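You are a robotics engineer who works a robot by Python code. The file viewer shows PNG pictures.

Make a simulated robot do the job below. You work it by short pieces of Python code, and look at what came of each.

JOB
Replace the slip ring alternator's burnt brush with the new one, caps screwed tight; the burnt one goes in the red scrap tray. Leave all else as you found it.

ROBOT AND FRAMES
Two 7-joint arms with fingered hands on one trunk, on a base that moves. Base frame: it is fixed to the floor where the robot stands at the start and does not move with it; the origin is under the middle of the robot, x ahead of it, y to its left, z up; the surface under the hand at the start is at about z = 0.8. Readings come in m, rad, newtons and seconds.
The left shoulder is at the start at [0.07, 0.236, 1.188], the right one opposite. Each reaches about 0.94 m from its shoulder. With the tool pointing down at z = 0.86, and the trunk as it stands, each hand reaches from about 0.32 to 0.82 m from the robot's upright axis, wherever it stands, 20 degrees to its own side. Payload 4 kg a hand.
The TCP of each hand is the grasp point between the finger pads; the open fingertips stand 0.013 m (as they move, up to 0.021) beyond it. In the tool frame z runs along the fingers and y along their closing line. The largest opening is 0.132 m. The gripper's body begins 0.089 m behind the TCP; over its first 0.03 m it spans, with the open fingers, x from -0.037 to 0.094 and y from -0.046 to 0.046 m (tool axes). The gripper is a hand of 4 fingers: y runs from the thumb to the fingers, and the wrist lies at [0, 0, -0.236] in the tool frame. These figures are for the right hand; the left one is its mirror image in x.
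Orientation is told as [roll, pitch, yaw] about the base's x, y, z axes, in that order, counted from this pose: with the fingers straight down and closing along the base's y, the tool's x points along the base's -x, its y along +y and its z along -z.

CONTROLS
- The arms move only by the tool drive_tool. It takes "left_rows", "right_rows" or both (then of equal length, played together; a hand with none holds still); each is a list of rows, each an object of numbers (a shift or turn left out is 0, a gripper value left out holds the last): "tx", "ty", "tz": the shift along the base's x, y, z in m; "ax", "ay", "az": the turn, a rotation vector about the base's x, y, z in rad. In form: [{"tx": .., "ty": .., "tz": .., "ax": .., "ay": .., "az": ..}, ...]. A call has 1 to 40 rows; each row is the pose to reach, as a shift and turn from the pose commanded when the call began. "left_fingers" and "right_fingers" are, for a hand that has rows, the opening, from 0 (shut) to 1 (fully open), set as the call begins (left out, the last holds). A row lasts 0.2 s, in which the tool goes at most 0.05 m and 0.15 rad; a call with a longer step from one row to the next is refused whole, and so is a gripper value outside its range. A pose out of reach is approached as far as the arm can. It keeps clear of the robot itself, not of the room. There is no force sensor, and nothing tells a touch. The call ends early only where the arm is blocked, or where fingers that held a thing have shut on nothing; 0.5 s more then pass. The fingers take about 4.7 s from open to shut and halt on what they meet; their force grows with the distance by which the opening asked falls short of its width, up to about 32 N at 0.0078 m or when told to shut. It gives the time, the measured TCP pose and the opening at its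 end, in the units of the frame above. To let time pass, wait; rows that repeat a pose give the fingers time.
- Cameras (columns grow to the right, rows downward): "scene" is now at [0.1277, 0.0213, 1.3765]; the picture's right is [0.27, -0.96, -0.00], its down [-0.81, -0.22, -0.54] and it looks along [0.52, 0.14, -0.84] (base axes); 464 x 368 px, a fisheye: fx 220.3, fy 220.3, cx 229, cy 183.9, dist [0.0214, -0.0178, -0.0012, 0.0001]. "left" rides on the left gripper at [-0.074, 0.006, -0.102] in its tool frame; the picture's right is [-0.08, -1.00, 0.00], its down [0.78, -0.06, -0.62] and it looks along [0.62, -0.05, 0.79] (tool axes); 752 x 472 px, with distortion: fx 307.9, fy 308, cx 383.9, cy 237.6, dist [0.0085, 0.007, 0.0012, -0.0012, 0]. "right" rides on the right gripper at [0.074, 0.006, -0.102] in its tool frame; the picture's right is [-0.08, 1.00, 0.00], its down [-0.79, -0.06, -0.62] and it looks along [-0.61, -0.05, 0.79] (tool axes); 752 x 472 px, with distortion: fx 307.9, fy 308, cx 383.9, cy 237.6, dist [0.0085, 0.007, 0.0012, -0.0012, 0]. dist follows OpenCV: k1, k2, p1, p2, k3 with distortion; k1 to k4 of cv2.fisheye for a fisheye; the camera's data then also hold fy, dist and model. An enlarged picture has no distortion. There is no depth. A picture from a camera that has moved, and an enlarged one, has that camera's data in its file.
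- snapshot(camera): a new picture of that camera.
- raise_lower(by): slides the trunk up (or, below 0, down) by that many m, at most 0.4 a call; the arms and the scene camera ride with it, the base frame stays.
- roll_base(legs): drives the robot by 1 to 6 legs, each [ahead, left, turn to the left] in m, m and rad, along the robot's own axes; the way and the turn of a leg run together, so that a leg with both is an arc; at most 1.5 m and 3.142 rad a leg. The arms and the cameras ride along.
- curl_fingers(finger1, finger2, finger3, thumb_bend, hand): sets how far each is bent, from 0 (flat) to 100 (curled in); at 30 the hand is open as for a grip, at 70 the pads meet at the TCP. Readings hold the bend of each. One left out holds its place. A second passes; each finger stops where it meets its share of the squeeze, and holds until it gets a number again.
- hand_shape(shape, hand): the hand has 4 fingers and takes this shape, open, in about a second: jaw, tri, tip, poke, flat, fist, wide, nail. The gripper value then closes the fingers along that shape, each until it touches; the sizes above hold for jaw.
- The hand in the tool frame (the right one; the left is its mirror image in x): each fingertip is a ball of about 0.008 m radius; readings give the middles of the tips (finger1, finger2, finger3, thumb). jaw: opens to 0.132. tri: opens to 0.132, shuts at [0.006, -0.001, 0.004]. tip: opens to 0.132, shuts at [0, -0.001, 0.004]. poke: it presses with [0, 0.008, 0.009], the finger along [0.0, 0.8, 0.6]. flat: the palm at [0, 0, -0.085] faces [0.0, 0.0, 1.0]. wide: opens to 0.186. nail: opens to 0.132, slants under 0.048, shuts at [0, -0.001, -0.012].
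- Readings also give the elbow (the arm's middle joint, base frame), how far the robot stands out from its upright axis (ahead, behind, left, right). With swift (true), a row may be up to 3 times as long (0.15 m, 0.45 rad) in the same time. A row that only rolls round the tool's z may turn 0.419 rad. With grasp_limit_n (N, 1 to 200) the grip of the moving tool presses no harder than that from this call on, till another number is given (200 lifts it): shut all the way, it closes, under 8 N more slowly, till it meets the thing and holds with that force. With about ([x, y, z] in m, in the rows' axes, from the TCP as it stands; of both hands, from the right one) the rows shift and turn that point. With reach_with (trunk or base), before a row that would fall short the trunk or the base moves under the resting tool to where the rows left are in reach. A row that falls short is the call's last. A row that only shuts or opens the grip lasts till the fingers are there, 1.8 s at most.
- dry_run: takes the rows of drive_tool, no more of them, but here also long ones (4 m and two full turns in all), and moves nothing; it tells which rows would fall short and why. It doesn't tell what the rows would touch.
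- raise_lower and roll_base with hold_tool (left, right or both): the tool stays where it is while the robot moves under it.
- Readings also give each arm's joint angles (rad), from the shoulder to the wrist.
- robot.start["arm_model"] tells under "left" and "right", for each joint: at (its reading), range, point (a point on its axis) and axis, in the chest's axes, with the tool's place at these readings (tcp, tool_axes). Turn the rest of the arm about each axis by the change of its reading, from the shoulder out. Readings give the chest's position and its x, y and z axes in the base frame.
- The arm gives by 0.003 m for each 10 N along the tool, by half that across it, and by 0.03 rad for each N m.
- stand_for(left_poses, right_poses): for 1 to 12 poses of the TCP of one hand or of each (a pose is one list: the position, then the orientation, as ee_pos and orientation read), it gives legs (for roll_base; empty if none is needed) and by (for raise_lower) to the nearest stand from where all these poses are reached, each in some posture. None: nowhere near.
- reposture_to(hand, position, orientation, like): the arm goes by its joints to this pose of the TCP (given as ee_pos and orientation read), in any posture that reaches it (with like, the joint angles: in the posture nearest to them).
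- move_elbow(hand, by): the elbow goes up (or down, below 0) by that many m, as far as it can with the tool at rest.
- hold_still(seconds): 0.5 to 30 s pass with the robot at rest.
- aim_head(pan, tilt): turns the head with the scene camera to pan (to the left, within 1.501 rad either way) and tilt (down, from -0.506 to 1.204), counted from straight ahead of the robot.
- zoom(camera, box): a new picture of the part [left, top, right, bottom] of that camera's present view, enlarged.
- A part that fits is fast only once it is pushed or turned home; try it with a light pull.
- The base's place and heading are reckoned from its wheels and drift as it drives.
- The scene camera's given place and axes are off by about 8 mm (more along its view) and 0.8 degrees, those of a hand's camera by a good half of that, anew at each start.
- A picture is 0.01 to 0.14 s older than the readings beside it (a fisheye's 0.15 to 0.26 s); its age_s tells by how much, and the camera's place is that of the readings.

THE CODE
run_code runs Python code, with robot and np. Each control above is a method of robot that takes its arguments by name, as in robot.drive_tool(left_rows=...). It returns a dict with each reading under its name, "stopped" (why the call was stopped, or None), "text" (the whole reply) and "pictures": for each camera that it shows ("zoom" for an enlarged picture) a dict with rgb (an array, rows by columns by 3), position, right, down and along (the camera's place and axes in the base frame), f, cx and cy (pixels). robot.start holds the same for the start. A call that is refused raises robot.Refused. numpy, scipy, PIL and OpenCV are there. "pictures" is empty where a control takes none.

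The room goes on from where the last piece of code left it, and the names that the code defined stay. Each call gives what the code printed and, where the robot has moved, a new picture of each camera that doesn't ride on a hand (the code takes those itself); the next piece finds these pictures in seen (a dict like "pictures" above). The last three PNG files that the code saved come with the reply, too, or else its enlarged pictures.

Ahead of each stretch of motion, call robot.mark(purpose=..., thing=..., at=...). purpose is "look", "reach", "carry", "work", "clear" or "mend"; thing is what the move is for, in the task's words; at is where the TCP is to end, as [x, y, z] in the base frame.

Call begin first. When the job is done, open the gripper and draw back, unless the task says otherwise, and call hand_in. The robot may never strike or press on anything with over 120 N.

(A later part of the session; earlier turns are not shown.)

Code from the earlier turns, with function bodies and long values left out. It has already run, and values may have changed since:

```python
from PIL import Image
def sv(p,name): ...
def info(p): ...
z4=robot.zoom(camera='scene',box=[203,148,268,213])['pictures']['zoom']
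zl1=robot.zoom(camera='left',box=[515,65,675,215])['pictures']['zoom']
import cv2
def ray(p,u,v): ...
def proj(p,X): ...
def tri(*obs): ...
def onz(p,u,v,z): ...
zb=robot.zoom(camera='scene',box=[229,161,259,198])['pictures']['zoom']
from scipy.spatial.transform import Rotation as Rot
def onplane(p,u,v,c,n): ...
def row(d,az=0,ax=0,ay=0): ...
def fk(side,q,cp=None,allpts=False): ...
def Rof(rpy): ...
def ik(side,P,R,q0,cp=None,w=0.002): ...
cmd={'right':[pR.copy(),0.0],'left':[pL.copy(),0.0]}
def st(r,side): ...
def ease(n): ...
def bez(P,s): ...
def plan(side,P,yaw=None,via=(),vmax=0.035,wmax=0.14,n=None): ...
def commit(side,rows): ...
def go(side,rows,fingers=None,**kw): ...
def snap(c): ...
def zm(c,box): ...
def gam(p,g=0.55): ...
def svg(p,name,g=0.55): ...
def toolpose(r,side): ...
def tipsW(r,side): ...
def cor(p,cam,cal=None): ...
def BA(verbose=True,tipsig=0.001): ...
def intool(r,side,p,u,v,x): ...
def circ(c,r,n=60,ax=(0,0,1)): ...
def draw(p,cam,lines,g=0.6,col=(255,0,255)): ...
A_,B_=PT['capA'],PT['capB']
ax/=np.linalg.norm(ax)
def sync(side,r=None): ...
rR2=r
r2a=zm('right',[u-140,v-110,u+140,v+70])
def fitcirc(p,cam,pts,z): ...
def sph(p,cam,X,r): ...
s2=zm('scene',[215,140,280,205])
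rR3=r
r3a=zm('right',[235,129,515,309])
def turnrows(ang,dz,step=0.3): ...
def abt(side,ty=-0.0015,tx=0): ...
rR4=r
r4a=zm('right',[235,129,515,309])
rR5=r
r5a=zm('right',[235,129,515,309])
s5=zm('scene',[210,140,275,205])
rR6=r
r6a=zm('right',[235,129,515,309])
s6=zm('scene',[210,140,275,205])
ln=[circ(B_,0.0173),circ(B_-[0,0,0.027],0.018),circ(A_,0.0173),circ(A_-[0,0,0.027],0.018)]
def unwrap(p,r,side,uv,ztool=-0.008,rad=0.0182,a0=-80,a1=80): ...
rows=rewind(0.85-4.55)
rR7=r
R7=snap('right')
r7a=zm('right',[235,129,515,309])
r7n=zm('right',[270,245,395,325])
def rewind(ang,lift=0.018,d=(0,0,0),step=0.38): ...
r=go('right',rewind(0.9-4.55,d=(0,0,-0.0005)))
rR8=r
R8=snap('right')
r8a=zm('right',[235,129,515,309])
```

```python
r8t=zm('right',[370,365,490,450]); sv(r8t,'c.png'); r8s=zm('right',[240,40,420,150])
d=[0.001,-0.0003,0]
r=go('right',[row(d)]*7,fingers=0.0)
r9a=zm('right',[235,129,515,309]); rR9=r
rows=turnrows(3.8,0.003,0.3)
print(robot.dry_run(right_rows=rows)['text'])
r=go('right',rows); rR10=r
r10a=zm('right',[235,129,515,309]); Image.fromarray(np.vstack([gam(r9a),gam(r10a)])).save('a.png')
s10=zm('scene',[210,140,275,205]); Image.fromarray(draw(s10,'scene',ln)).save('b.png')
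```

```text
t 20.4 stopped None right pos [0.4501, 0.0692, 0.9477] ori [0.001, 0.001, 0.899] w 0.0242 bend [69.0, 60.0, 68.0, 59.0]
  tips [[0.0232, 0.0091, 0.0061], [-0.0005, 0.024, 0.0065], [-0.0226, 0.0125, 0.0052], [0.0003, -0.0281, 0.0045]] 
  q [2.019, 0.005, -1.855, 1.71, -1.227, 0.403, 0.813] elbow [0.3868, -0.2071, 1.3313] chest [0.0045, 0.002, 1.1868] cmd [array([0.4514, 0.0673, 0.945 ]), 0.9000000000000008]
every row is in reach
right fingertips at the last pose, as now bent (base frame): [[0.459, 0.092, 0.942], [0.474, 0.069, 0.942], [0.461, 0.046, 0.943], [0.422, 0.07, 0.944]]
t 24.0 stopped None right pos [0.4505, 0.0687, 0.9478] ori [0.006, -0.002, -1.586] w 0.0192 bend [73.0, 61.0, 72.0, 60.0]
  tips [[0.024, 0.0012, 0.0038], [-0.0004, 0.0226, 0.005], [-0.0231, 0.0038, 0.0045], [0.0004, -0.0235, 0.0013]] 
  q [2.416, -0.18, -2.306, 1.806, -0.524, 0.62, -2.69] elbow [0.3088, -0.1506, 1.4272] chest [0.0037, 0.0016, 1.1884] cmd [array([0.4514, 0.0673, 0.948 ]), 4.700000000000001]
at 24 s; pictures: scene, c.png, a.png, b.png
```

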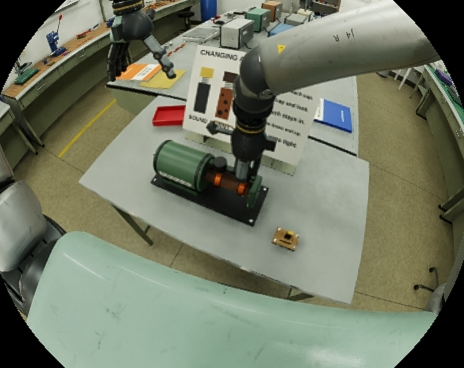

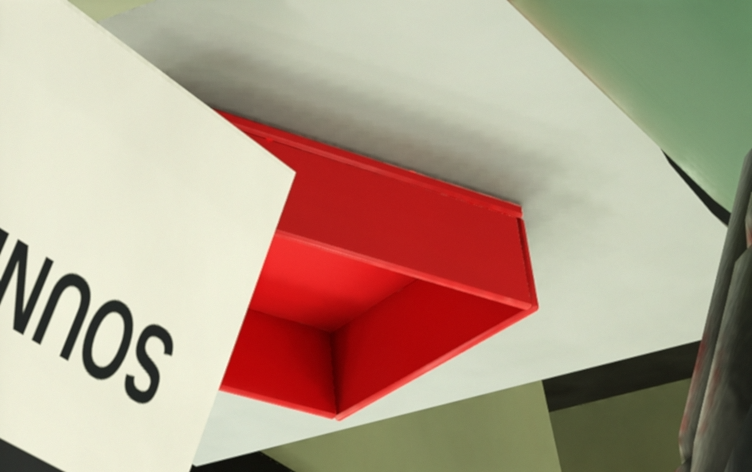

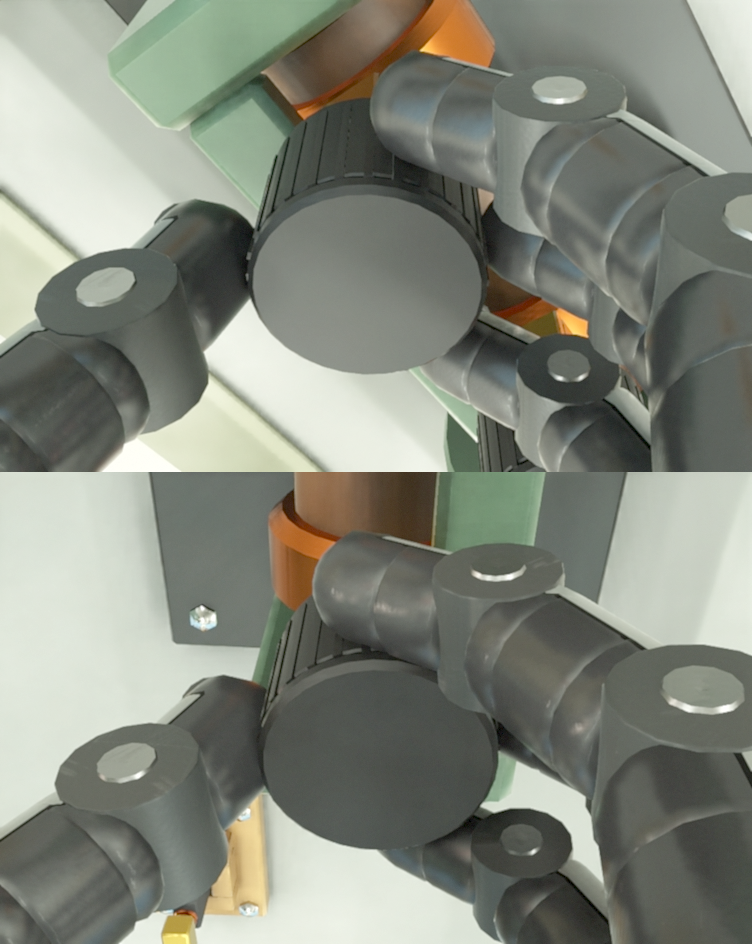

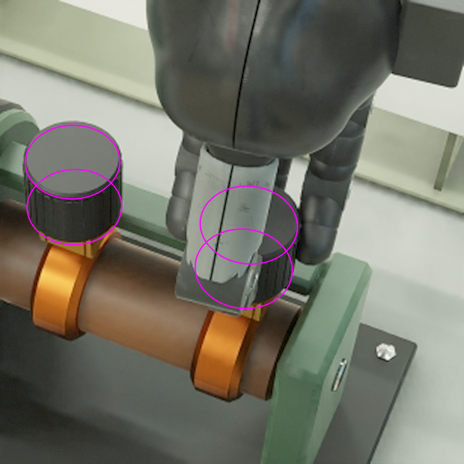

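```python
r=go('right',[row([0,0,0.002]),row([0,0,0.005])]); rR11=r
r11a=zm('right',[235,129,515,309]); svg(r11a,'a.png')
s11=zm('scene',[210,140,275,205])
Image.fromarray(np.hstack([draw(s10,'scene',ln),draw(s11,'scene',ln)])).save('b.png')
```

```text
t 24.6 stopped None right pos [0.4501, 0.0689, 0.9468] ori [0.005, -0.002, -1.586] w 0.0193 bend [73.0, 61.0, 72.0, 60.0]
  tips [[0.024, 0.0012, 0.0038], [-0.0004, 0.0226, 0.005], [-0.0231, 0.0038, 0.0045], [0.0004, -0.024, 0.0035]] 
  q [2.419, -0.178, -2.304, 1.81, -0.525, 0.623, -2.688] elbow [0.3073, -0.151, 1.427] chest [0.0057, 0.001, 1.1873] cmd [array([0.4514, 0.0673, 0.953 ]), 4.700000000000001]
at 25 s; pictures: scene, a.png, b.png
```

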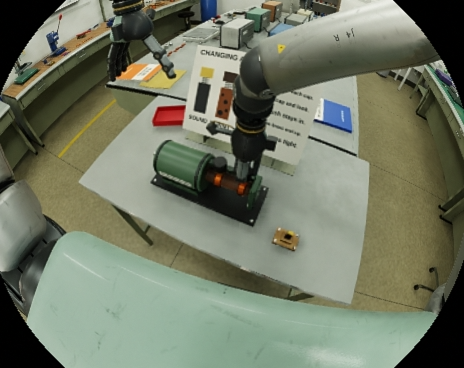

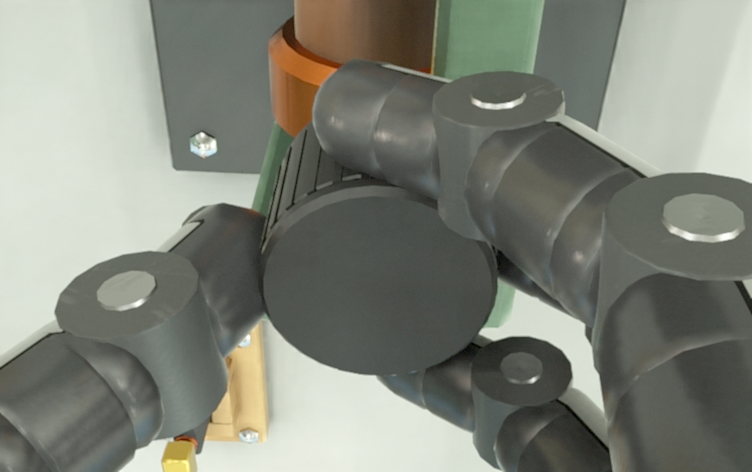

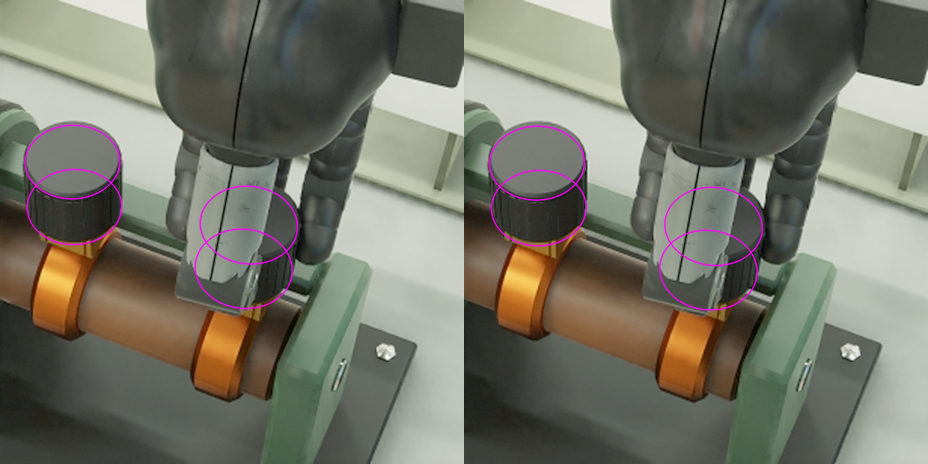

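```python
Image.fromarray(np.vstack([unwrap(r2a,rR2,'right',(367,281)),unwrap(r6a,rR6,'right',(387,281)),unwrap(r7a,rR7,'right',(386,284)),unwrap(r8a,rR8,'right',(371,286)),unwrap(r9a,rR9,'right',(368,281)),unwrap(r10a,rR10,'right',(379,284)),unwrap(r11a,rR11,'right',(379,281))])).save('a.png')
zl1b=zm('left',[515,65,675,215]); Image.fromarray(np.vstack([gam(zl1),gam(zl1b)])).save('b.png')
zb2=zm('scene',[229,161,259,198]); Image.fromarray(np.hstack([gam(zb),gam(zb2)])).resize((1856,928),Image.LANCZOS).save('c.png')
```

```text
at 25 s; pictures: a.png, b.png, c.png
```

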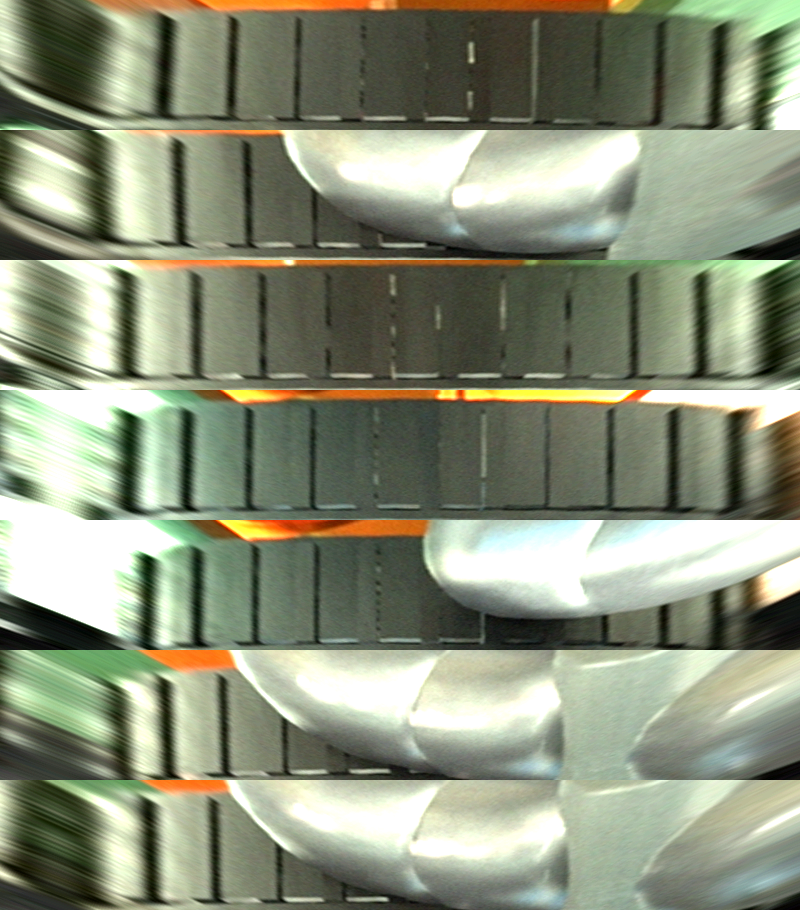

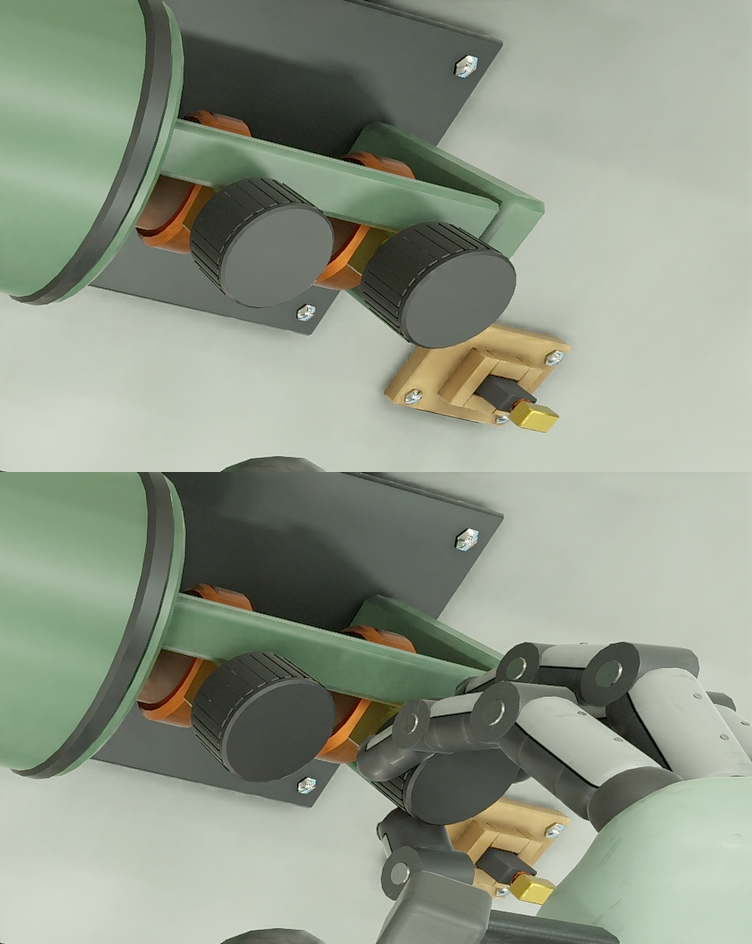

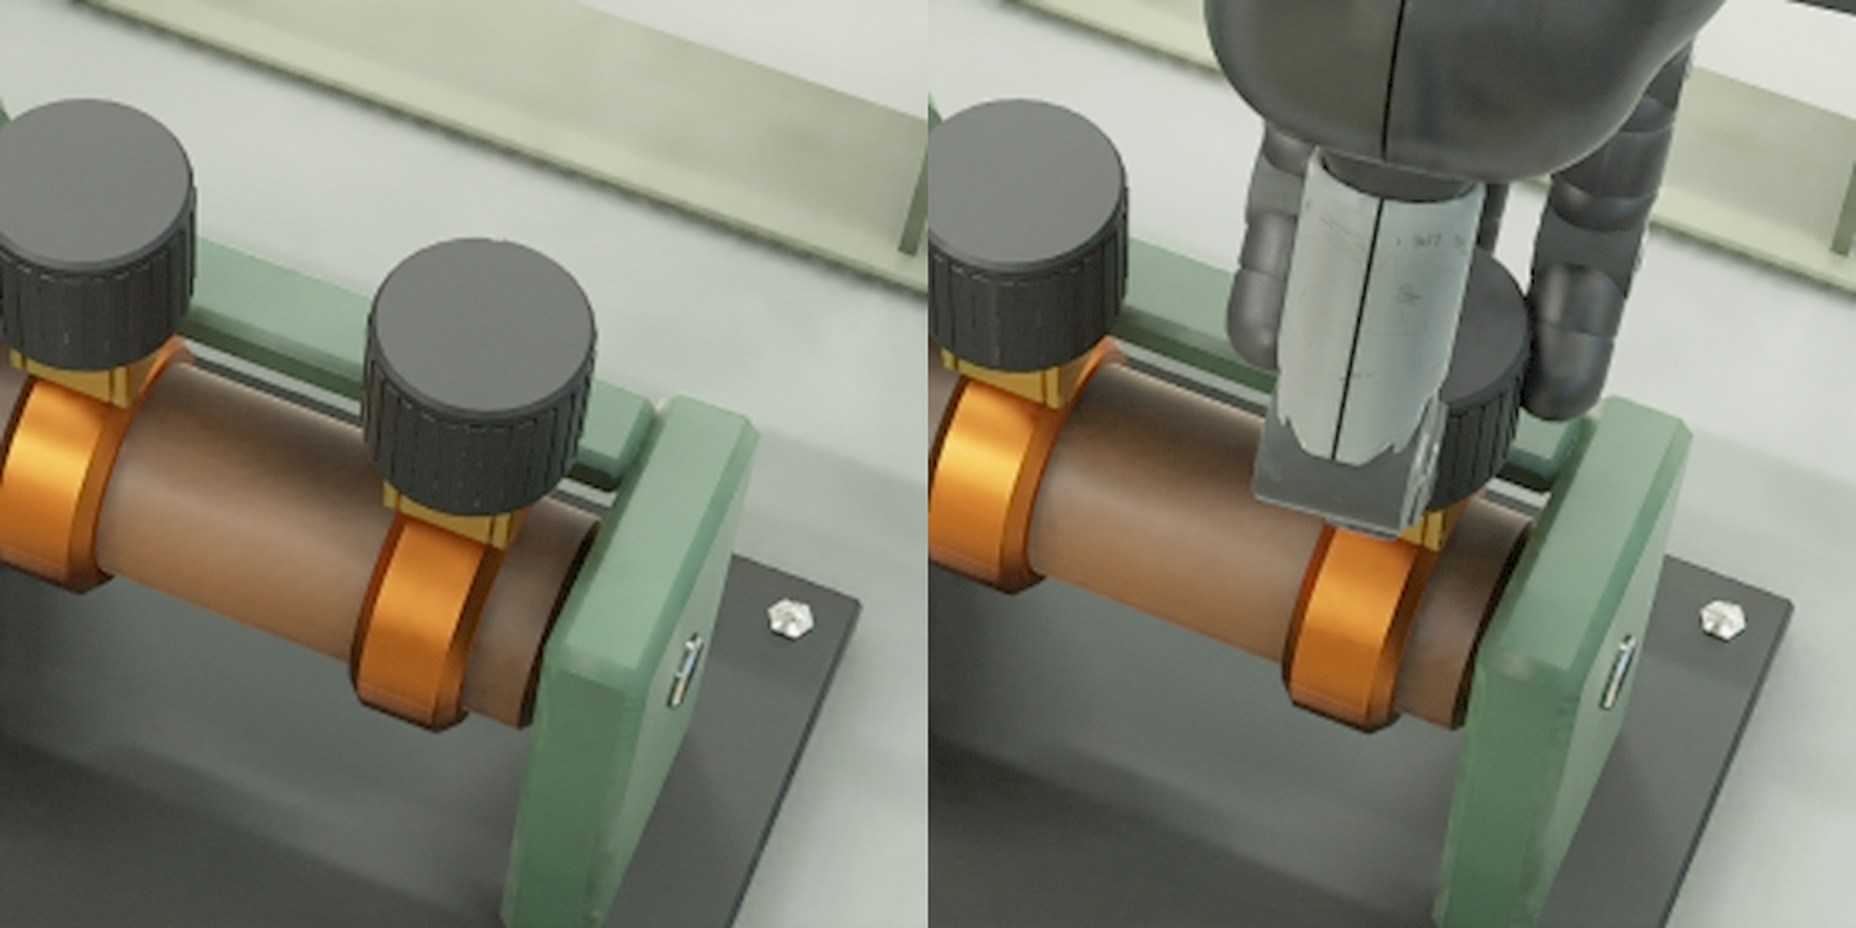

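```python
def ortho(p,cam,C,e1,e2,w,h,res=0.0001):
    c=cor(p,cam); a=np.arange(-w/2,w/2,res); b=np.arange(h/2,-h/2,-res)
    X=np.array(C)[None,None]+a[None,:,None]*np.array(e1)+b[:,None,None]*np.array(e2)-c['position']
    u=c['cx']+c['f']*(X@c['right'])/(X@c['along']); v=c['cy']+c['f']*(X@c['down'])/(X@c['along'])
    return cv2.remap(np.asarray(p['rgb']),u.astype(np.float32),v.astype(np.float32),cv2.INTER_CUBIC)
nx=np.array([ax[1],-ax[0],0])
ims=[]
ref=None
for p in [z4,s2,s5,s6,s10,s11]:
    im=ortho(p,'scene',B_-nx*0.018+[0,0,-0.04],-ax,[0,0,1],0.08,0.12,0.0002)
    g=cv2.cvtColor(im,cv2.COLOR_RGB2GRAY).astype(np.float32)
    if ref is None: ref=g
    W=np.eye(2,3,dtype=np.float32)
    cc,W=cv2.findTransformECC(ref[330:,:],g[330:,:],W,cv2.MOTION_TRANSLATION)
    im=cv2.warpAffine(im,W,(im.shape[1],im.shape[0]),flags=cv2.INTER_CUBIC+cv2.WARP_INVERSE_MAP)
    col=im[190:270,228:236,0].astype(float).mean(1); k=np.argmax(col>(col[:10].mean()+25))
    print(round(cc,3),W[:,2],'edge mm',(190+k)*0.2)
    ims.append((255*(im[0:340,150:320]/255.)**0.55).astype(np.uint8))
Image.fromarray(np.hstack(ims)).resize((2040,680),Image.LANCZOS).save('a.png')
```

```text
1.0 [-0.  0.] edge mm 44.2
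0.977 [0.8333 0.9317] edge mm 41.800000000000004
0.96 [-1.0462 -1.221 ] edge mm 43.2
0.964 [-0.9902 -3.1312] edge mm 43.6
0.961 [-0.909  -0.4061] edge mm 52.0
0.967 [-0.6589 -5.2223] edge mm 48.2
at 25 s; pictures: none, as the robot has not moved
```

View /workdir/runs/start0/a.png

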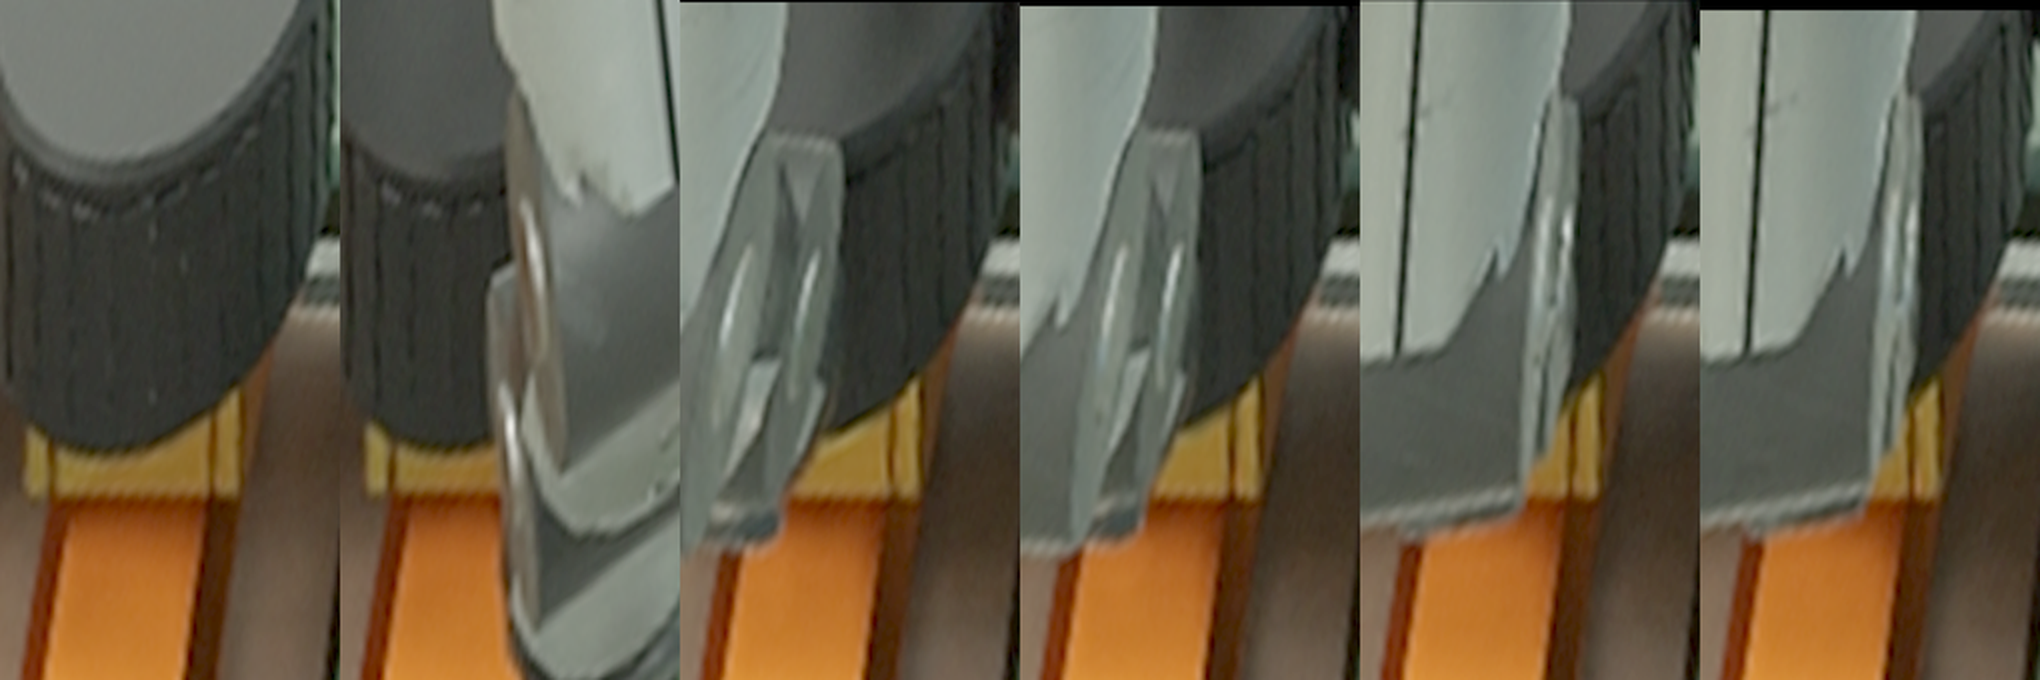

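```python
robot.mark(purpose='work',thing='right brush cap',at=[0.4514,0.0673,0.946])
r=go('right',[row([0,0,-0.007])]*6,fingers=0.35)
r12a=zm('right',[235,129,515,309]); rR12=r
rows=rewind(-1.15-4.7)
print(robot.dry_run(right_rows=rows)['text'])
r=go('right',rows); rR13=r
r13a=zm('right',[235,129,515,309]); s13=zm('scene',[215,140,280,205])
Image.fromarray(np.vstack([gam(r2a),gam(r13a)])).save('a1.png')
Image.fromarray(np.hstack([gam(s2),gam(s13)])).save('b1.png')
```

```text
t 26.3 stopped None right pos [0.4513, 0.0692, 0.9469] ori [-0.001, 0.001, -1.587] w 0.051 bend [56.0, 55.0, 55.0, 54.0]
  tips [[0.0231, 0.0322, 0.0047], [-0.0005, 0.0321, 0.005], [-0.0227, 0.0326, 0.0059], [0.0001, -0.036, 0.0046]] 
  q [2.412, -0.182, -2.307, 1.799, -0.524, 0.628, -2.693] elbow [0.3108, -0.1519, 1.425] chest [0.0039, 0.0017, 1.1878] cmd [array([0.4514, 0.0673, 0.946 ]), 4.700000000000001]
every row is in reach
right fingertips at the last pose, as now bent (base frame): [[0.47, 0.103, 0.941], [0.48, 0.083, 0.941], [0.488, 0.061, 0.941], [0.417, 0.055, 0.942]]
t 30.5 stopped None right pos [0.4513, 0.0708, 0.9464] ori [-0.005, -0.002, -1.152] w 0.0472 bend [56.0, 56.0, 56.0, 56.0]
  tips [[0.0231, 0.0322, 0.0047], [0.0001, 0.0319, 0.0049], [-0.0232, 0.0308, 0.0053], [-0.0002, -0.0337, 0.0037]] 
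  q [1.995, 0.005, -1.826, 1.696, -1.269, 0.389, 2.848] elbow [0.3926, -0.208, 1.3266] chest [0.0043, 0.0015, 1.1882] cmd [array([0.4514, 0.0673, 0.946 ]), -1.1499999999999986]
at 31 s; pictures: scene, a1.png, b1.png
```

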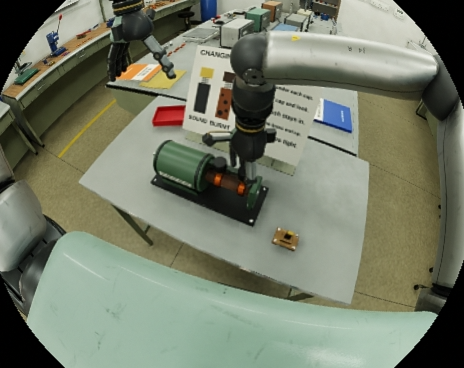

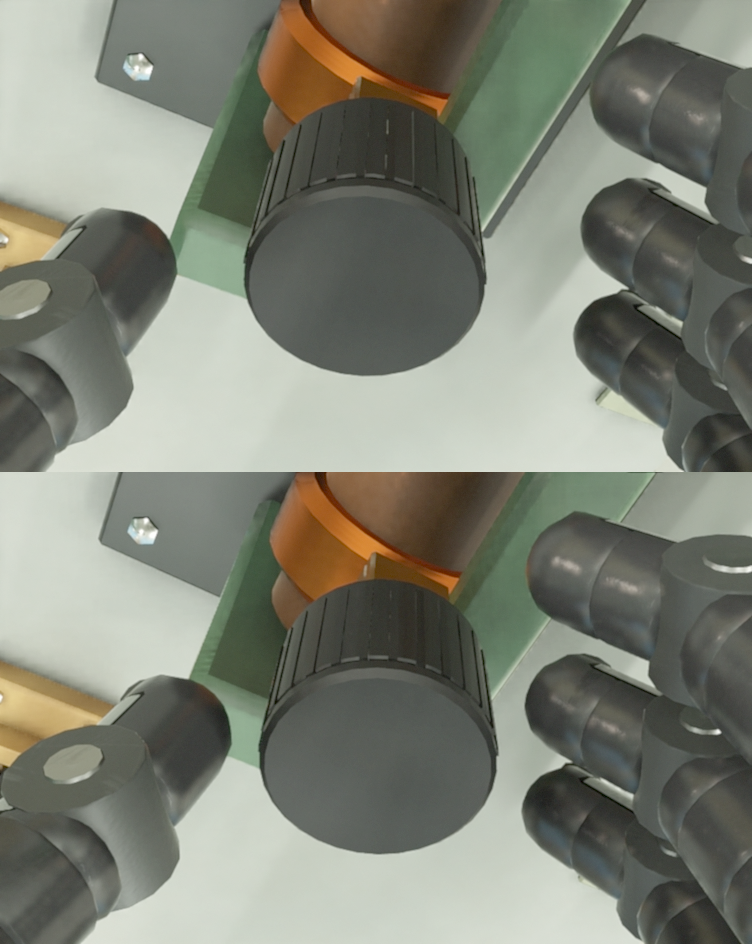

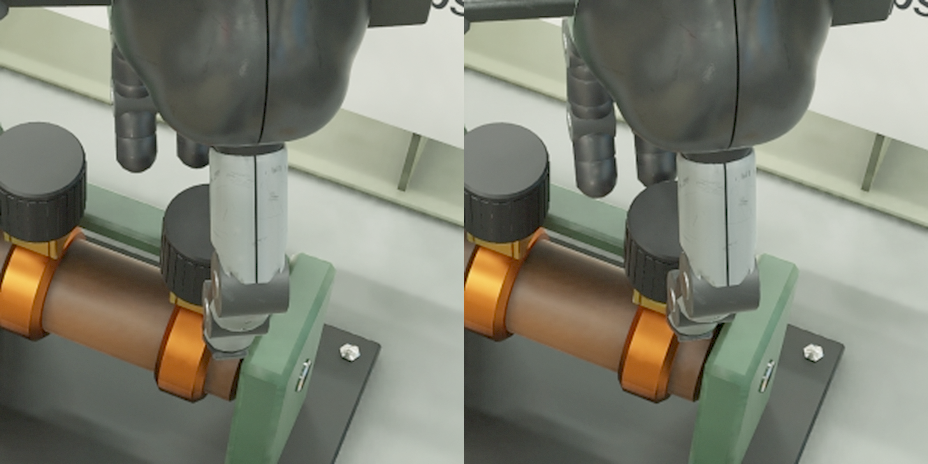

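```python
r=go('right',[row([0,0,0])]*8,fingers=0.0)
r14a=zm('right',[235,129,515,309]); rR14=r
r=go('right',turnrows(3.48,0.004,0.3)); rR15=r
r15a=zm('right',[235,129,515,309]); Image.fromarray(np.vstack([gam(r14a),gam(r15a)])).save('a.png')
s15=zm('scene',[210,140,275,205]); Image.fromarray(draw(s15,'scene',ln)).save('b.png')
Image.fromarray(np.vstack([unwrap(r13a,rR13,'right',(379,290)),unwrap(r14a,rR14,'right',(379,287)),unwrap(r15a,rR15,'right',(379,284))])).save('c.png')
```

```text
t 34.4 stopped None right pos [0.4478, 0.0681, 0.9449] ori [-0.004, -0.004, -1.149] w 0.0204 bend [74.0, 59.0, 69.0, 62.0]
  tips [[0.023, -0.0013, 0.0017], [0.0007, 0.0259, 0.0055], [-0.023, 0.0105, 0.0047], [-0.0007, -0.0208, 0.0029]] 
  q [1.993, 0.007, -1.827, 1.705, -1.267, 0.386, 2.848] elbow [0.3908, -0.2101, 1.3203] chest [0.0038, 0.0011, 1.1885] cmd [array([0.4514, 0.0673, 0.946 ]), -1.1499999999999986]
t 37.8 stopped None right pos [0.4522, 0.069, 0.9475] ori [0.003, 0.005, 2.325] w 0.0196 bend [73.0, 60.0, 70.0, 62.0]
  tips [[0.0241, 0.0006, 0.003], [0.0007, 0.0259, 0.0055], [-0.023, 0.0091, 0.0047], [-0.0007, -0.0208, 0.0029]] 
  q [2.354, -0.14, -2.232, 1.784, -0.661, 0.609, -0.382] elbow [0.3235, -0.1642, 1.4134] chest [0.0061, 0.0028, 1.1869] cmd [array([0.4514, 0.0673, 0.95  ]), 2.3300000000000014]
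at 38 s; pictures: scene, a.png, b.png, c.png
```

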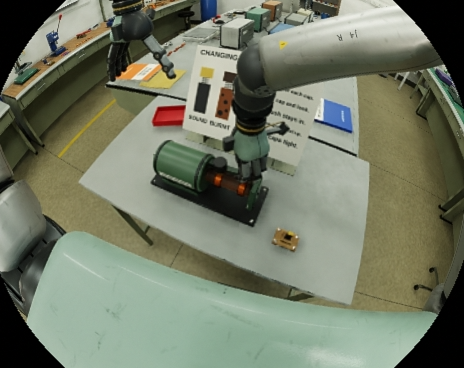

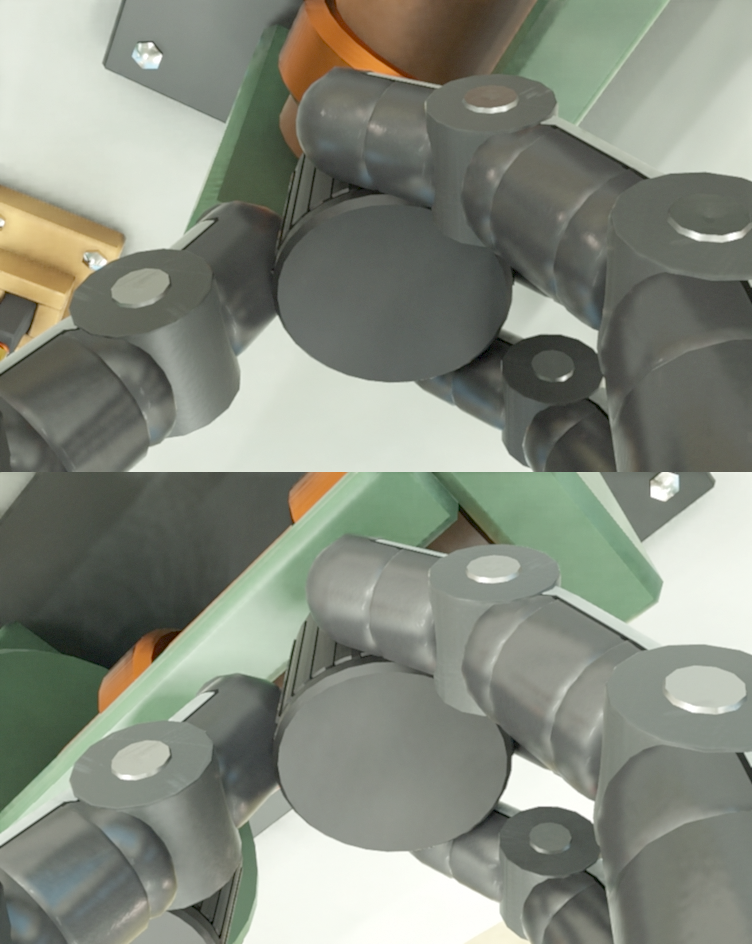

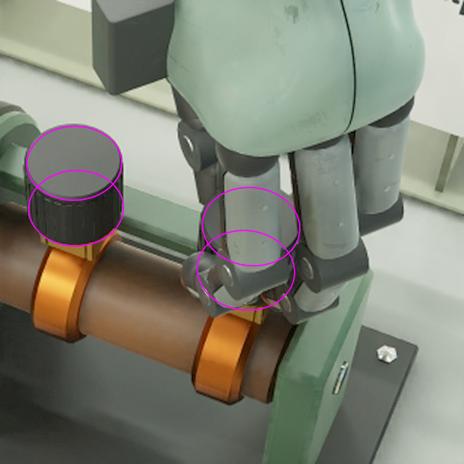

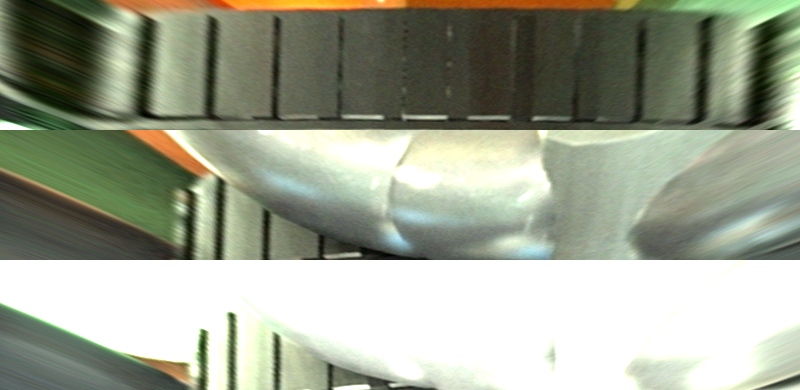

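```python
def Rz(a): return Rot.from_rotvec([0,0,a]).as_matrix()
def screw(side,C,ang,dz,off=(0,0),step=0.3):
    # turn so that the tool point off=(x,y) stays over the axis C (commanded frame)
    p0,y0=cmd[side]; rows=[]; base=turnrows(ang,dz,step)
    o=lambda y:Rof([0,0,y])@np.array([off[0],off[1],0])
    e0=p0-(np.r_[C[:2],p0[2]]-o(y0))
    for i,rw in enumerate(base):
        p=np.r_[C[:2],p0[2]+rw['tz']]-o(y0+rw['az'])+e0*max(0,1-(i+1)/2)
        rows.append(row(p-p0,rw['az']))
    return rows
CB=np.array([0.4514,0.0673])
try: r=go('right',screw('right',CB,2.37,0.002,(0,0.002),0.28))
except robot.Refused as e: print(e); r=go('right',screw('right',CB,2.37,0.002,(0,0.002),0.148))
rR16=r
r16a=zm('right',[235,129,515,309]); Image.fromarray(np.vstack([gam(r11a),gam(r16a)])).save('a.png')
s16=zm('scene',[210,140,275,205]); Image.fromarray(np.hstack([gam(s11),gam(s16)])).save('b.png')
```

```text
t 40.4 stopped None right pos [0.4462, 0.07, 0.9474] ori [0.0, -0.002, -1.589] w 0.0195 bend [73.0, 59.0, 69.0, 62.0]
  tips [[0.0233, 0.0013, 0.004], [0.0007, 0.0259, 0.0055], [-0.0224, 0.0096, 0.0055], [-0.0005, -0.0206, 0.0029]] 
  q [2.416, -0.175, -2.295, 1.81, -0.534, 0.627, -2.686] elbow [0.3107, -0.1531, 1.429] chest [0.0039, 0.0026, 1.1875] cmd [array([0.4494, 0.0673, 0.952 ]), 4.700000000000001]
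at 40 s; pictures: scene, a.png, b.png
```

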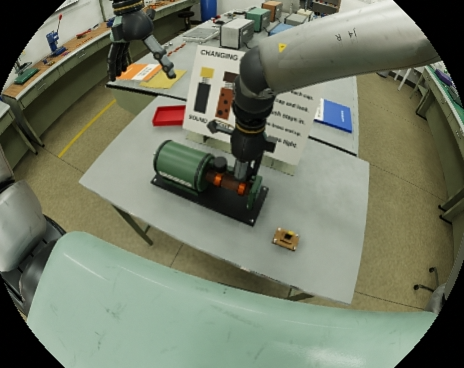

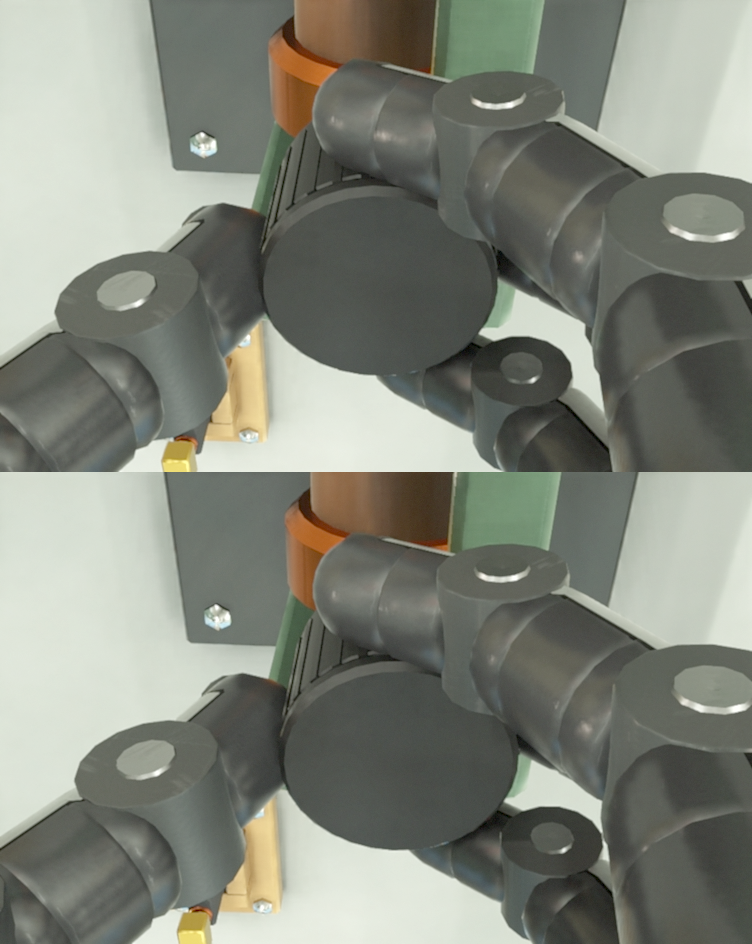

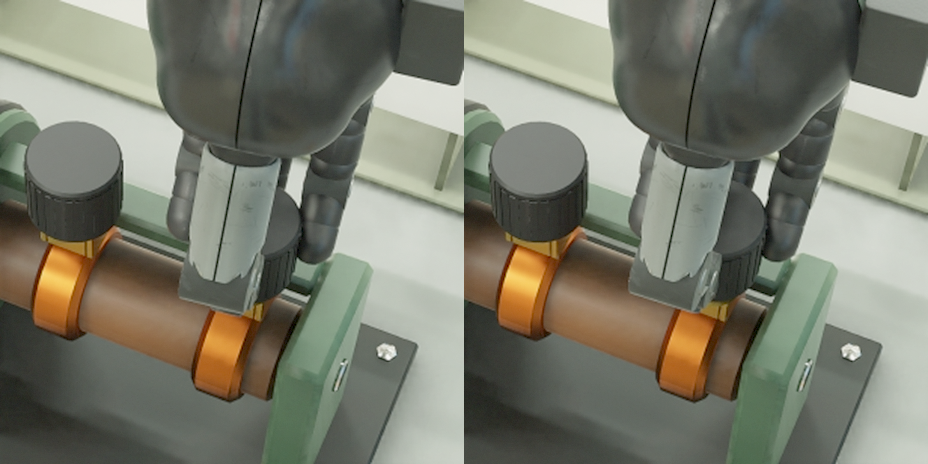

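```python
def cmp_scene(ps,name,C=None):
    ims=[];ref=None; C=B_ if C is None else C
    for p in ps:
        im=ortho(p,'scene',C-nx*0.018+[0,0,-0.02],-ax,[0,0,1],0.08,0.16,0.0002)
        g=cv2.cvtColor(im,cv2.COLOR_RGB2GRAY).astype(np.float32)
        if ref is None: ref=g
        W=np.eye(2,3,dtype=np.float32)
        cc,W=cv2.findTransformECC(ref[530:,:],g[530:,:],W,cv2.MOTION_TRANSLATION)
        im=cv2.warpAffine(im,W,(im.shape[1],im.shape[0]),flags=cv2.INTER_CUBIC+cv2.WARP_INVERSE_MAP)
        im=(255*(im[0:500,100:340]/255.)**0.55).astype(np.uint8)
        im[::50,::4]=(255,0,255)
        ims.append(im)
    Image.fromarray(np.hstack(ims)).save(name)
cmp_scene([z4,s6,s11,s13,s16],'d.png')
zl1c=zm('left',[575,120,655,190]); Image.fromarray(draw(zl1c,'left',ln[:2])).save('e.png')
```

```text
at 40 s; pictures: d.png, e.png
```

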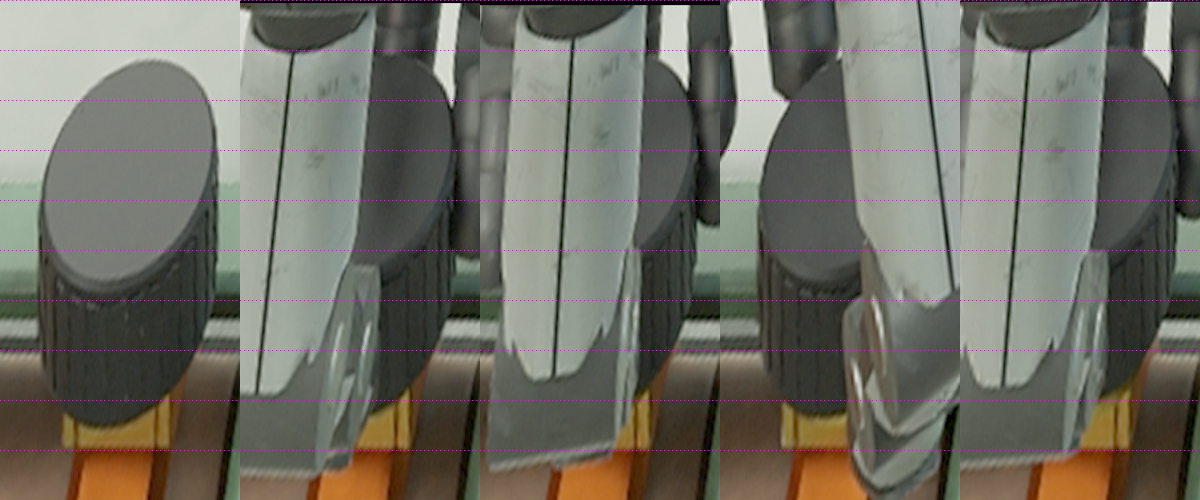

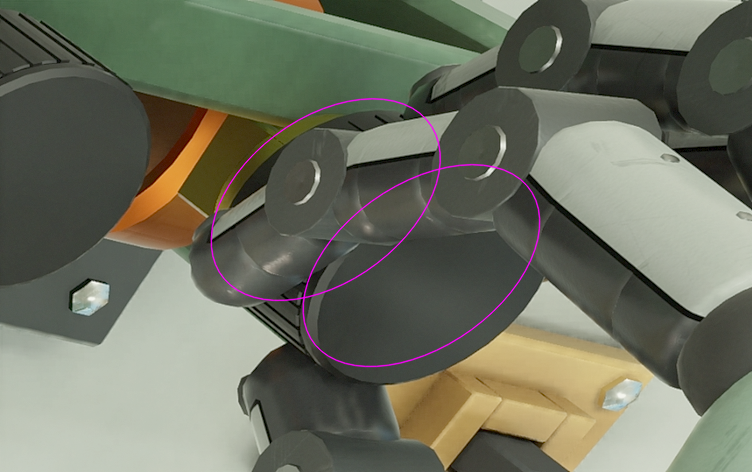

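```python
def enh(p,u,v):
    g=np.asarray(p['rgb']).astype(np.float32).mean(2)[v-190:v+110,u-140:u+140]
    g=np.log(g+3); g=cv2.GaussianBlur(g,(0,0),1.0); h=g-cv2.medianBlur(np.clip(g*45,0,255).astype(np.uint8),31)/45.
    h=g-cv2.GaussianBlur(g,(0,0),6)
    return np.clip(128+h*1500,0,255).astype(np.uint8)
Image.fromarray(np.vstack([np.hstack([enh(r3a,371,282),enh(r4a,381,286),enh(r5a,387,283),enh(r7a,386,284)]),np.hstack([enh(r13a,379,290),enh(r14a,393,290),enh(r15a,393,286),enh(r16a,400,284)])])).save('f.png')
```

```text
at 40 s; pictures: f.png
```

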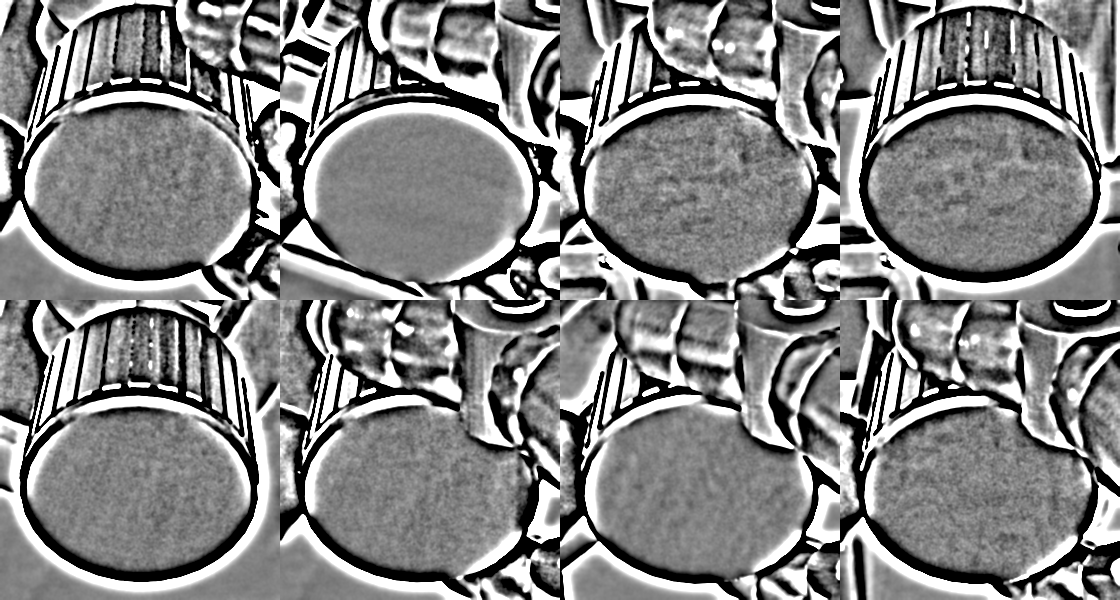

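```python
def top_tex(p,r,uv,side='right',ztool=-0.008,rad=0.0135):
    P,R=toolpose(r,side); c=cor(p,side)
    C=onplane(c,uv[0],uv[1],P+R[:,2]*ztool,R[:,2])
    im=ortho(p,side,C,R[:,1],R[:,0],0.036,0.036,0.00015).astype(np.float32).mean(2)
    n=im.shape[0]; yy,xx=np.mgrid[:n,:im.shape[1]]; m=(np.hypot(xx-n/2,yy-n/2)<rad/0.00015).astype(np.float32)
    m[(xx>n/2+25)&(yy<n/2-25)]=0
    g=np.log(im+3)
    bl=lambda s:cv2.GaussianBlur(g*m,(0,0),s)/(cv2.GaussianBlur(m,(0,0),s)+1e-6)
    h=(bl(1.3)-bl(4))*m; m=cv2.erode(m,np.ones((9,9)))
    return h*m,m
def rotcorr(a,b):
    out=[]; n=a[0].shape[0]
    for ang in np.arange(-180,180,2):
        M=cv2.getRotationMatrix2D((n/2,n/2),float(ang),1); x=cv2.warpAffine(a[0],M,a[0].shape[::-1])
        cc=cv2.matchTemplate(b[0],x[6:-6,6:-6],cv2.TM_CCORR_NORMED); out.append((cc.max(),ang))
    out.sort(reverse=True); top=[out[0]]
    for o in out:
        if all(abs(o[1]-t[1])>10 for t in top): top.append(o)
        if len(top)==3: break
    return [(round(float(c),2),int(a)) for c,a in top]
TX={'2':top_tex(r2a,rR2,(367,281)),'3':top_tex(r3a,rR3,(371,280)),'4':top_tex(r4a,rR4,(381,286)),'5':top_tex(r5a,rR5,(387,283)),'7':top_tex(r7a,rR7,(386,284)),'8':top_tex(r8a,rR8,(371,286)),'9':top_tex(r9a,rR9,(368,281)),'10':top_tex(r10a,rR10,(379,284)),'13':top_tex(r13a,rR13,(379,290)),'14':top_tex(r14a,rR14,(393,290)),'15':top_tex(r15a,rR15,(393,286)),'16':top_tex(r16a,rR16,(400,284))}
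for a,b in [('2','3'),('3','4'),('4','5'),('3','5'),('5','7'),('7','8'),('8','9'),('9','10'),('7','10'),('10','13'),('13','14'),('14','15'),('15','16'),('14','16'),('10','16'),('7','16'),('2','13')]:
    print(a,b,rotcorr(TX[a],TX[b]))
```

```text
2 3 [(0.22, 0), (0.1, 14), (0.09, -106)]
3 4 [(0.1, 26), (0.1, 0), (0.08, 52)]
4 5 [(0.09, 156), (0.08, -10), (0.08, 168)]
3 5 [(0.09, -48), (0.08, 70), (0.08, -24)]
5 7 [(0.13, 2), (0.09, -10), (0.08, -24)]
7 8 [(0.09, 152), (0.07, -162), (0.07, -176)]
8 9 [(0.1, -26), (0.09, 0), (0.09, -14)]
9 10 [(0.07, -70), (0.07, -44), (0.07, -150)]
7 10 [(0.08, -40), (0.08, -26), (0.08, -114)]
10 13 [(0.1, 118), (0.08, 4), (0.08, -102)]
13 14 [(0.09, -20), (0.08, -180), (0.08, 82)]
14 15 [(0.1, 166), (0.09, 178), (0.08, -98)]
15 16 [(0.11, 2), (0.09, 122), (0.08, 164)]
14 16 [(0.09, 166), (0.08, -38), (0.08, 54)]
10 16 [(0.1, -134), (0.08, -172), (0.08, 14)]
7 16 [(0.09, -12), (0.08, 148), (0.07, -58)]
2 13 [(0.09, 100), (0.08, 6), (0.07, -14)]
at 40 s; pictures: none, as the robot has not moved
```

```python
robot.mark(purpose='work',thing='right brush cap',at=[0.4514,0.0673,0.947])
d=np.r_[CB,0.947]-cmd['right'][0]
r=go('right',[row([0,0,d[2]])]*2+[row(d)]*4,fingers=0.35)
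r17a=zm('right',[235,129,515,309]); rR17=r; s17=zm('scene',[210,140,275,205])
svg(r17a,'a.png'); cmp_scene([z4,s13,s16,s17],'d.png')
```

```text
t 42.0 stopped None right pos [0.4503, 0.0681, 0.9468] ori [0.001, -0.002, -1.582] w 0.051 bend [55.0, 52.0, 55.0, 55.0]
  tips [[0.0233, 0.0329, 0.0045], [0.0005, 0.0379, 0.005], [-0.0227, 0.0324, 0.0058], [-0.0008, -0.0342, 0.0036]] 
  q [2.409, -0.178, -2.304, 1.798, -0.532, 0.628, -2.698] elbow [0.3123, -0.1506, 1.4271] chest [0.0035, 0.0021, 1.1877] cmd [array([0.4514, 0.0673, 0.947 ]), 4.700000000000001]
at 42 s; pictures: scene, a.png, d.png
```

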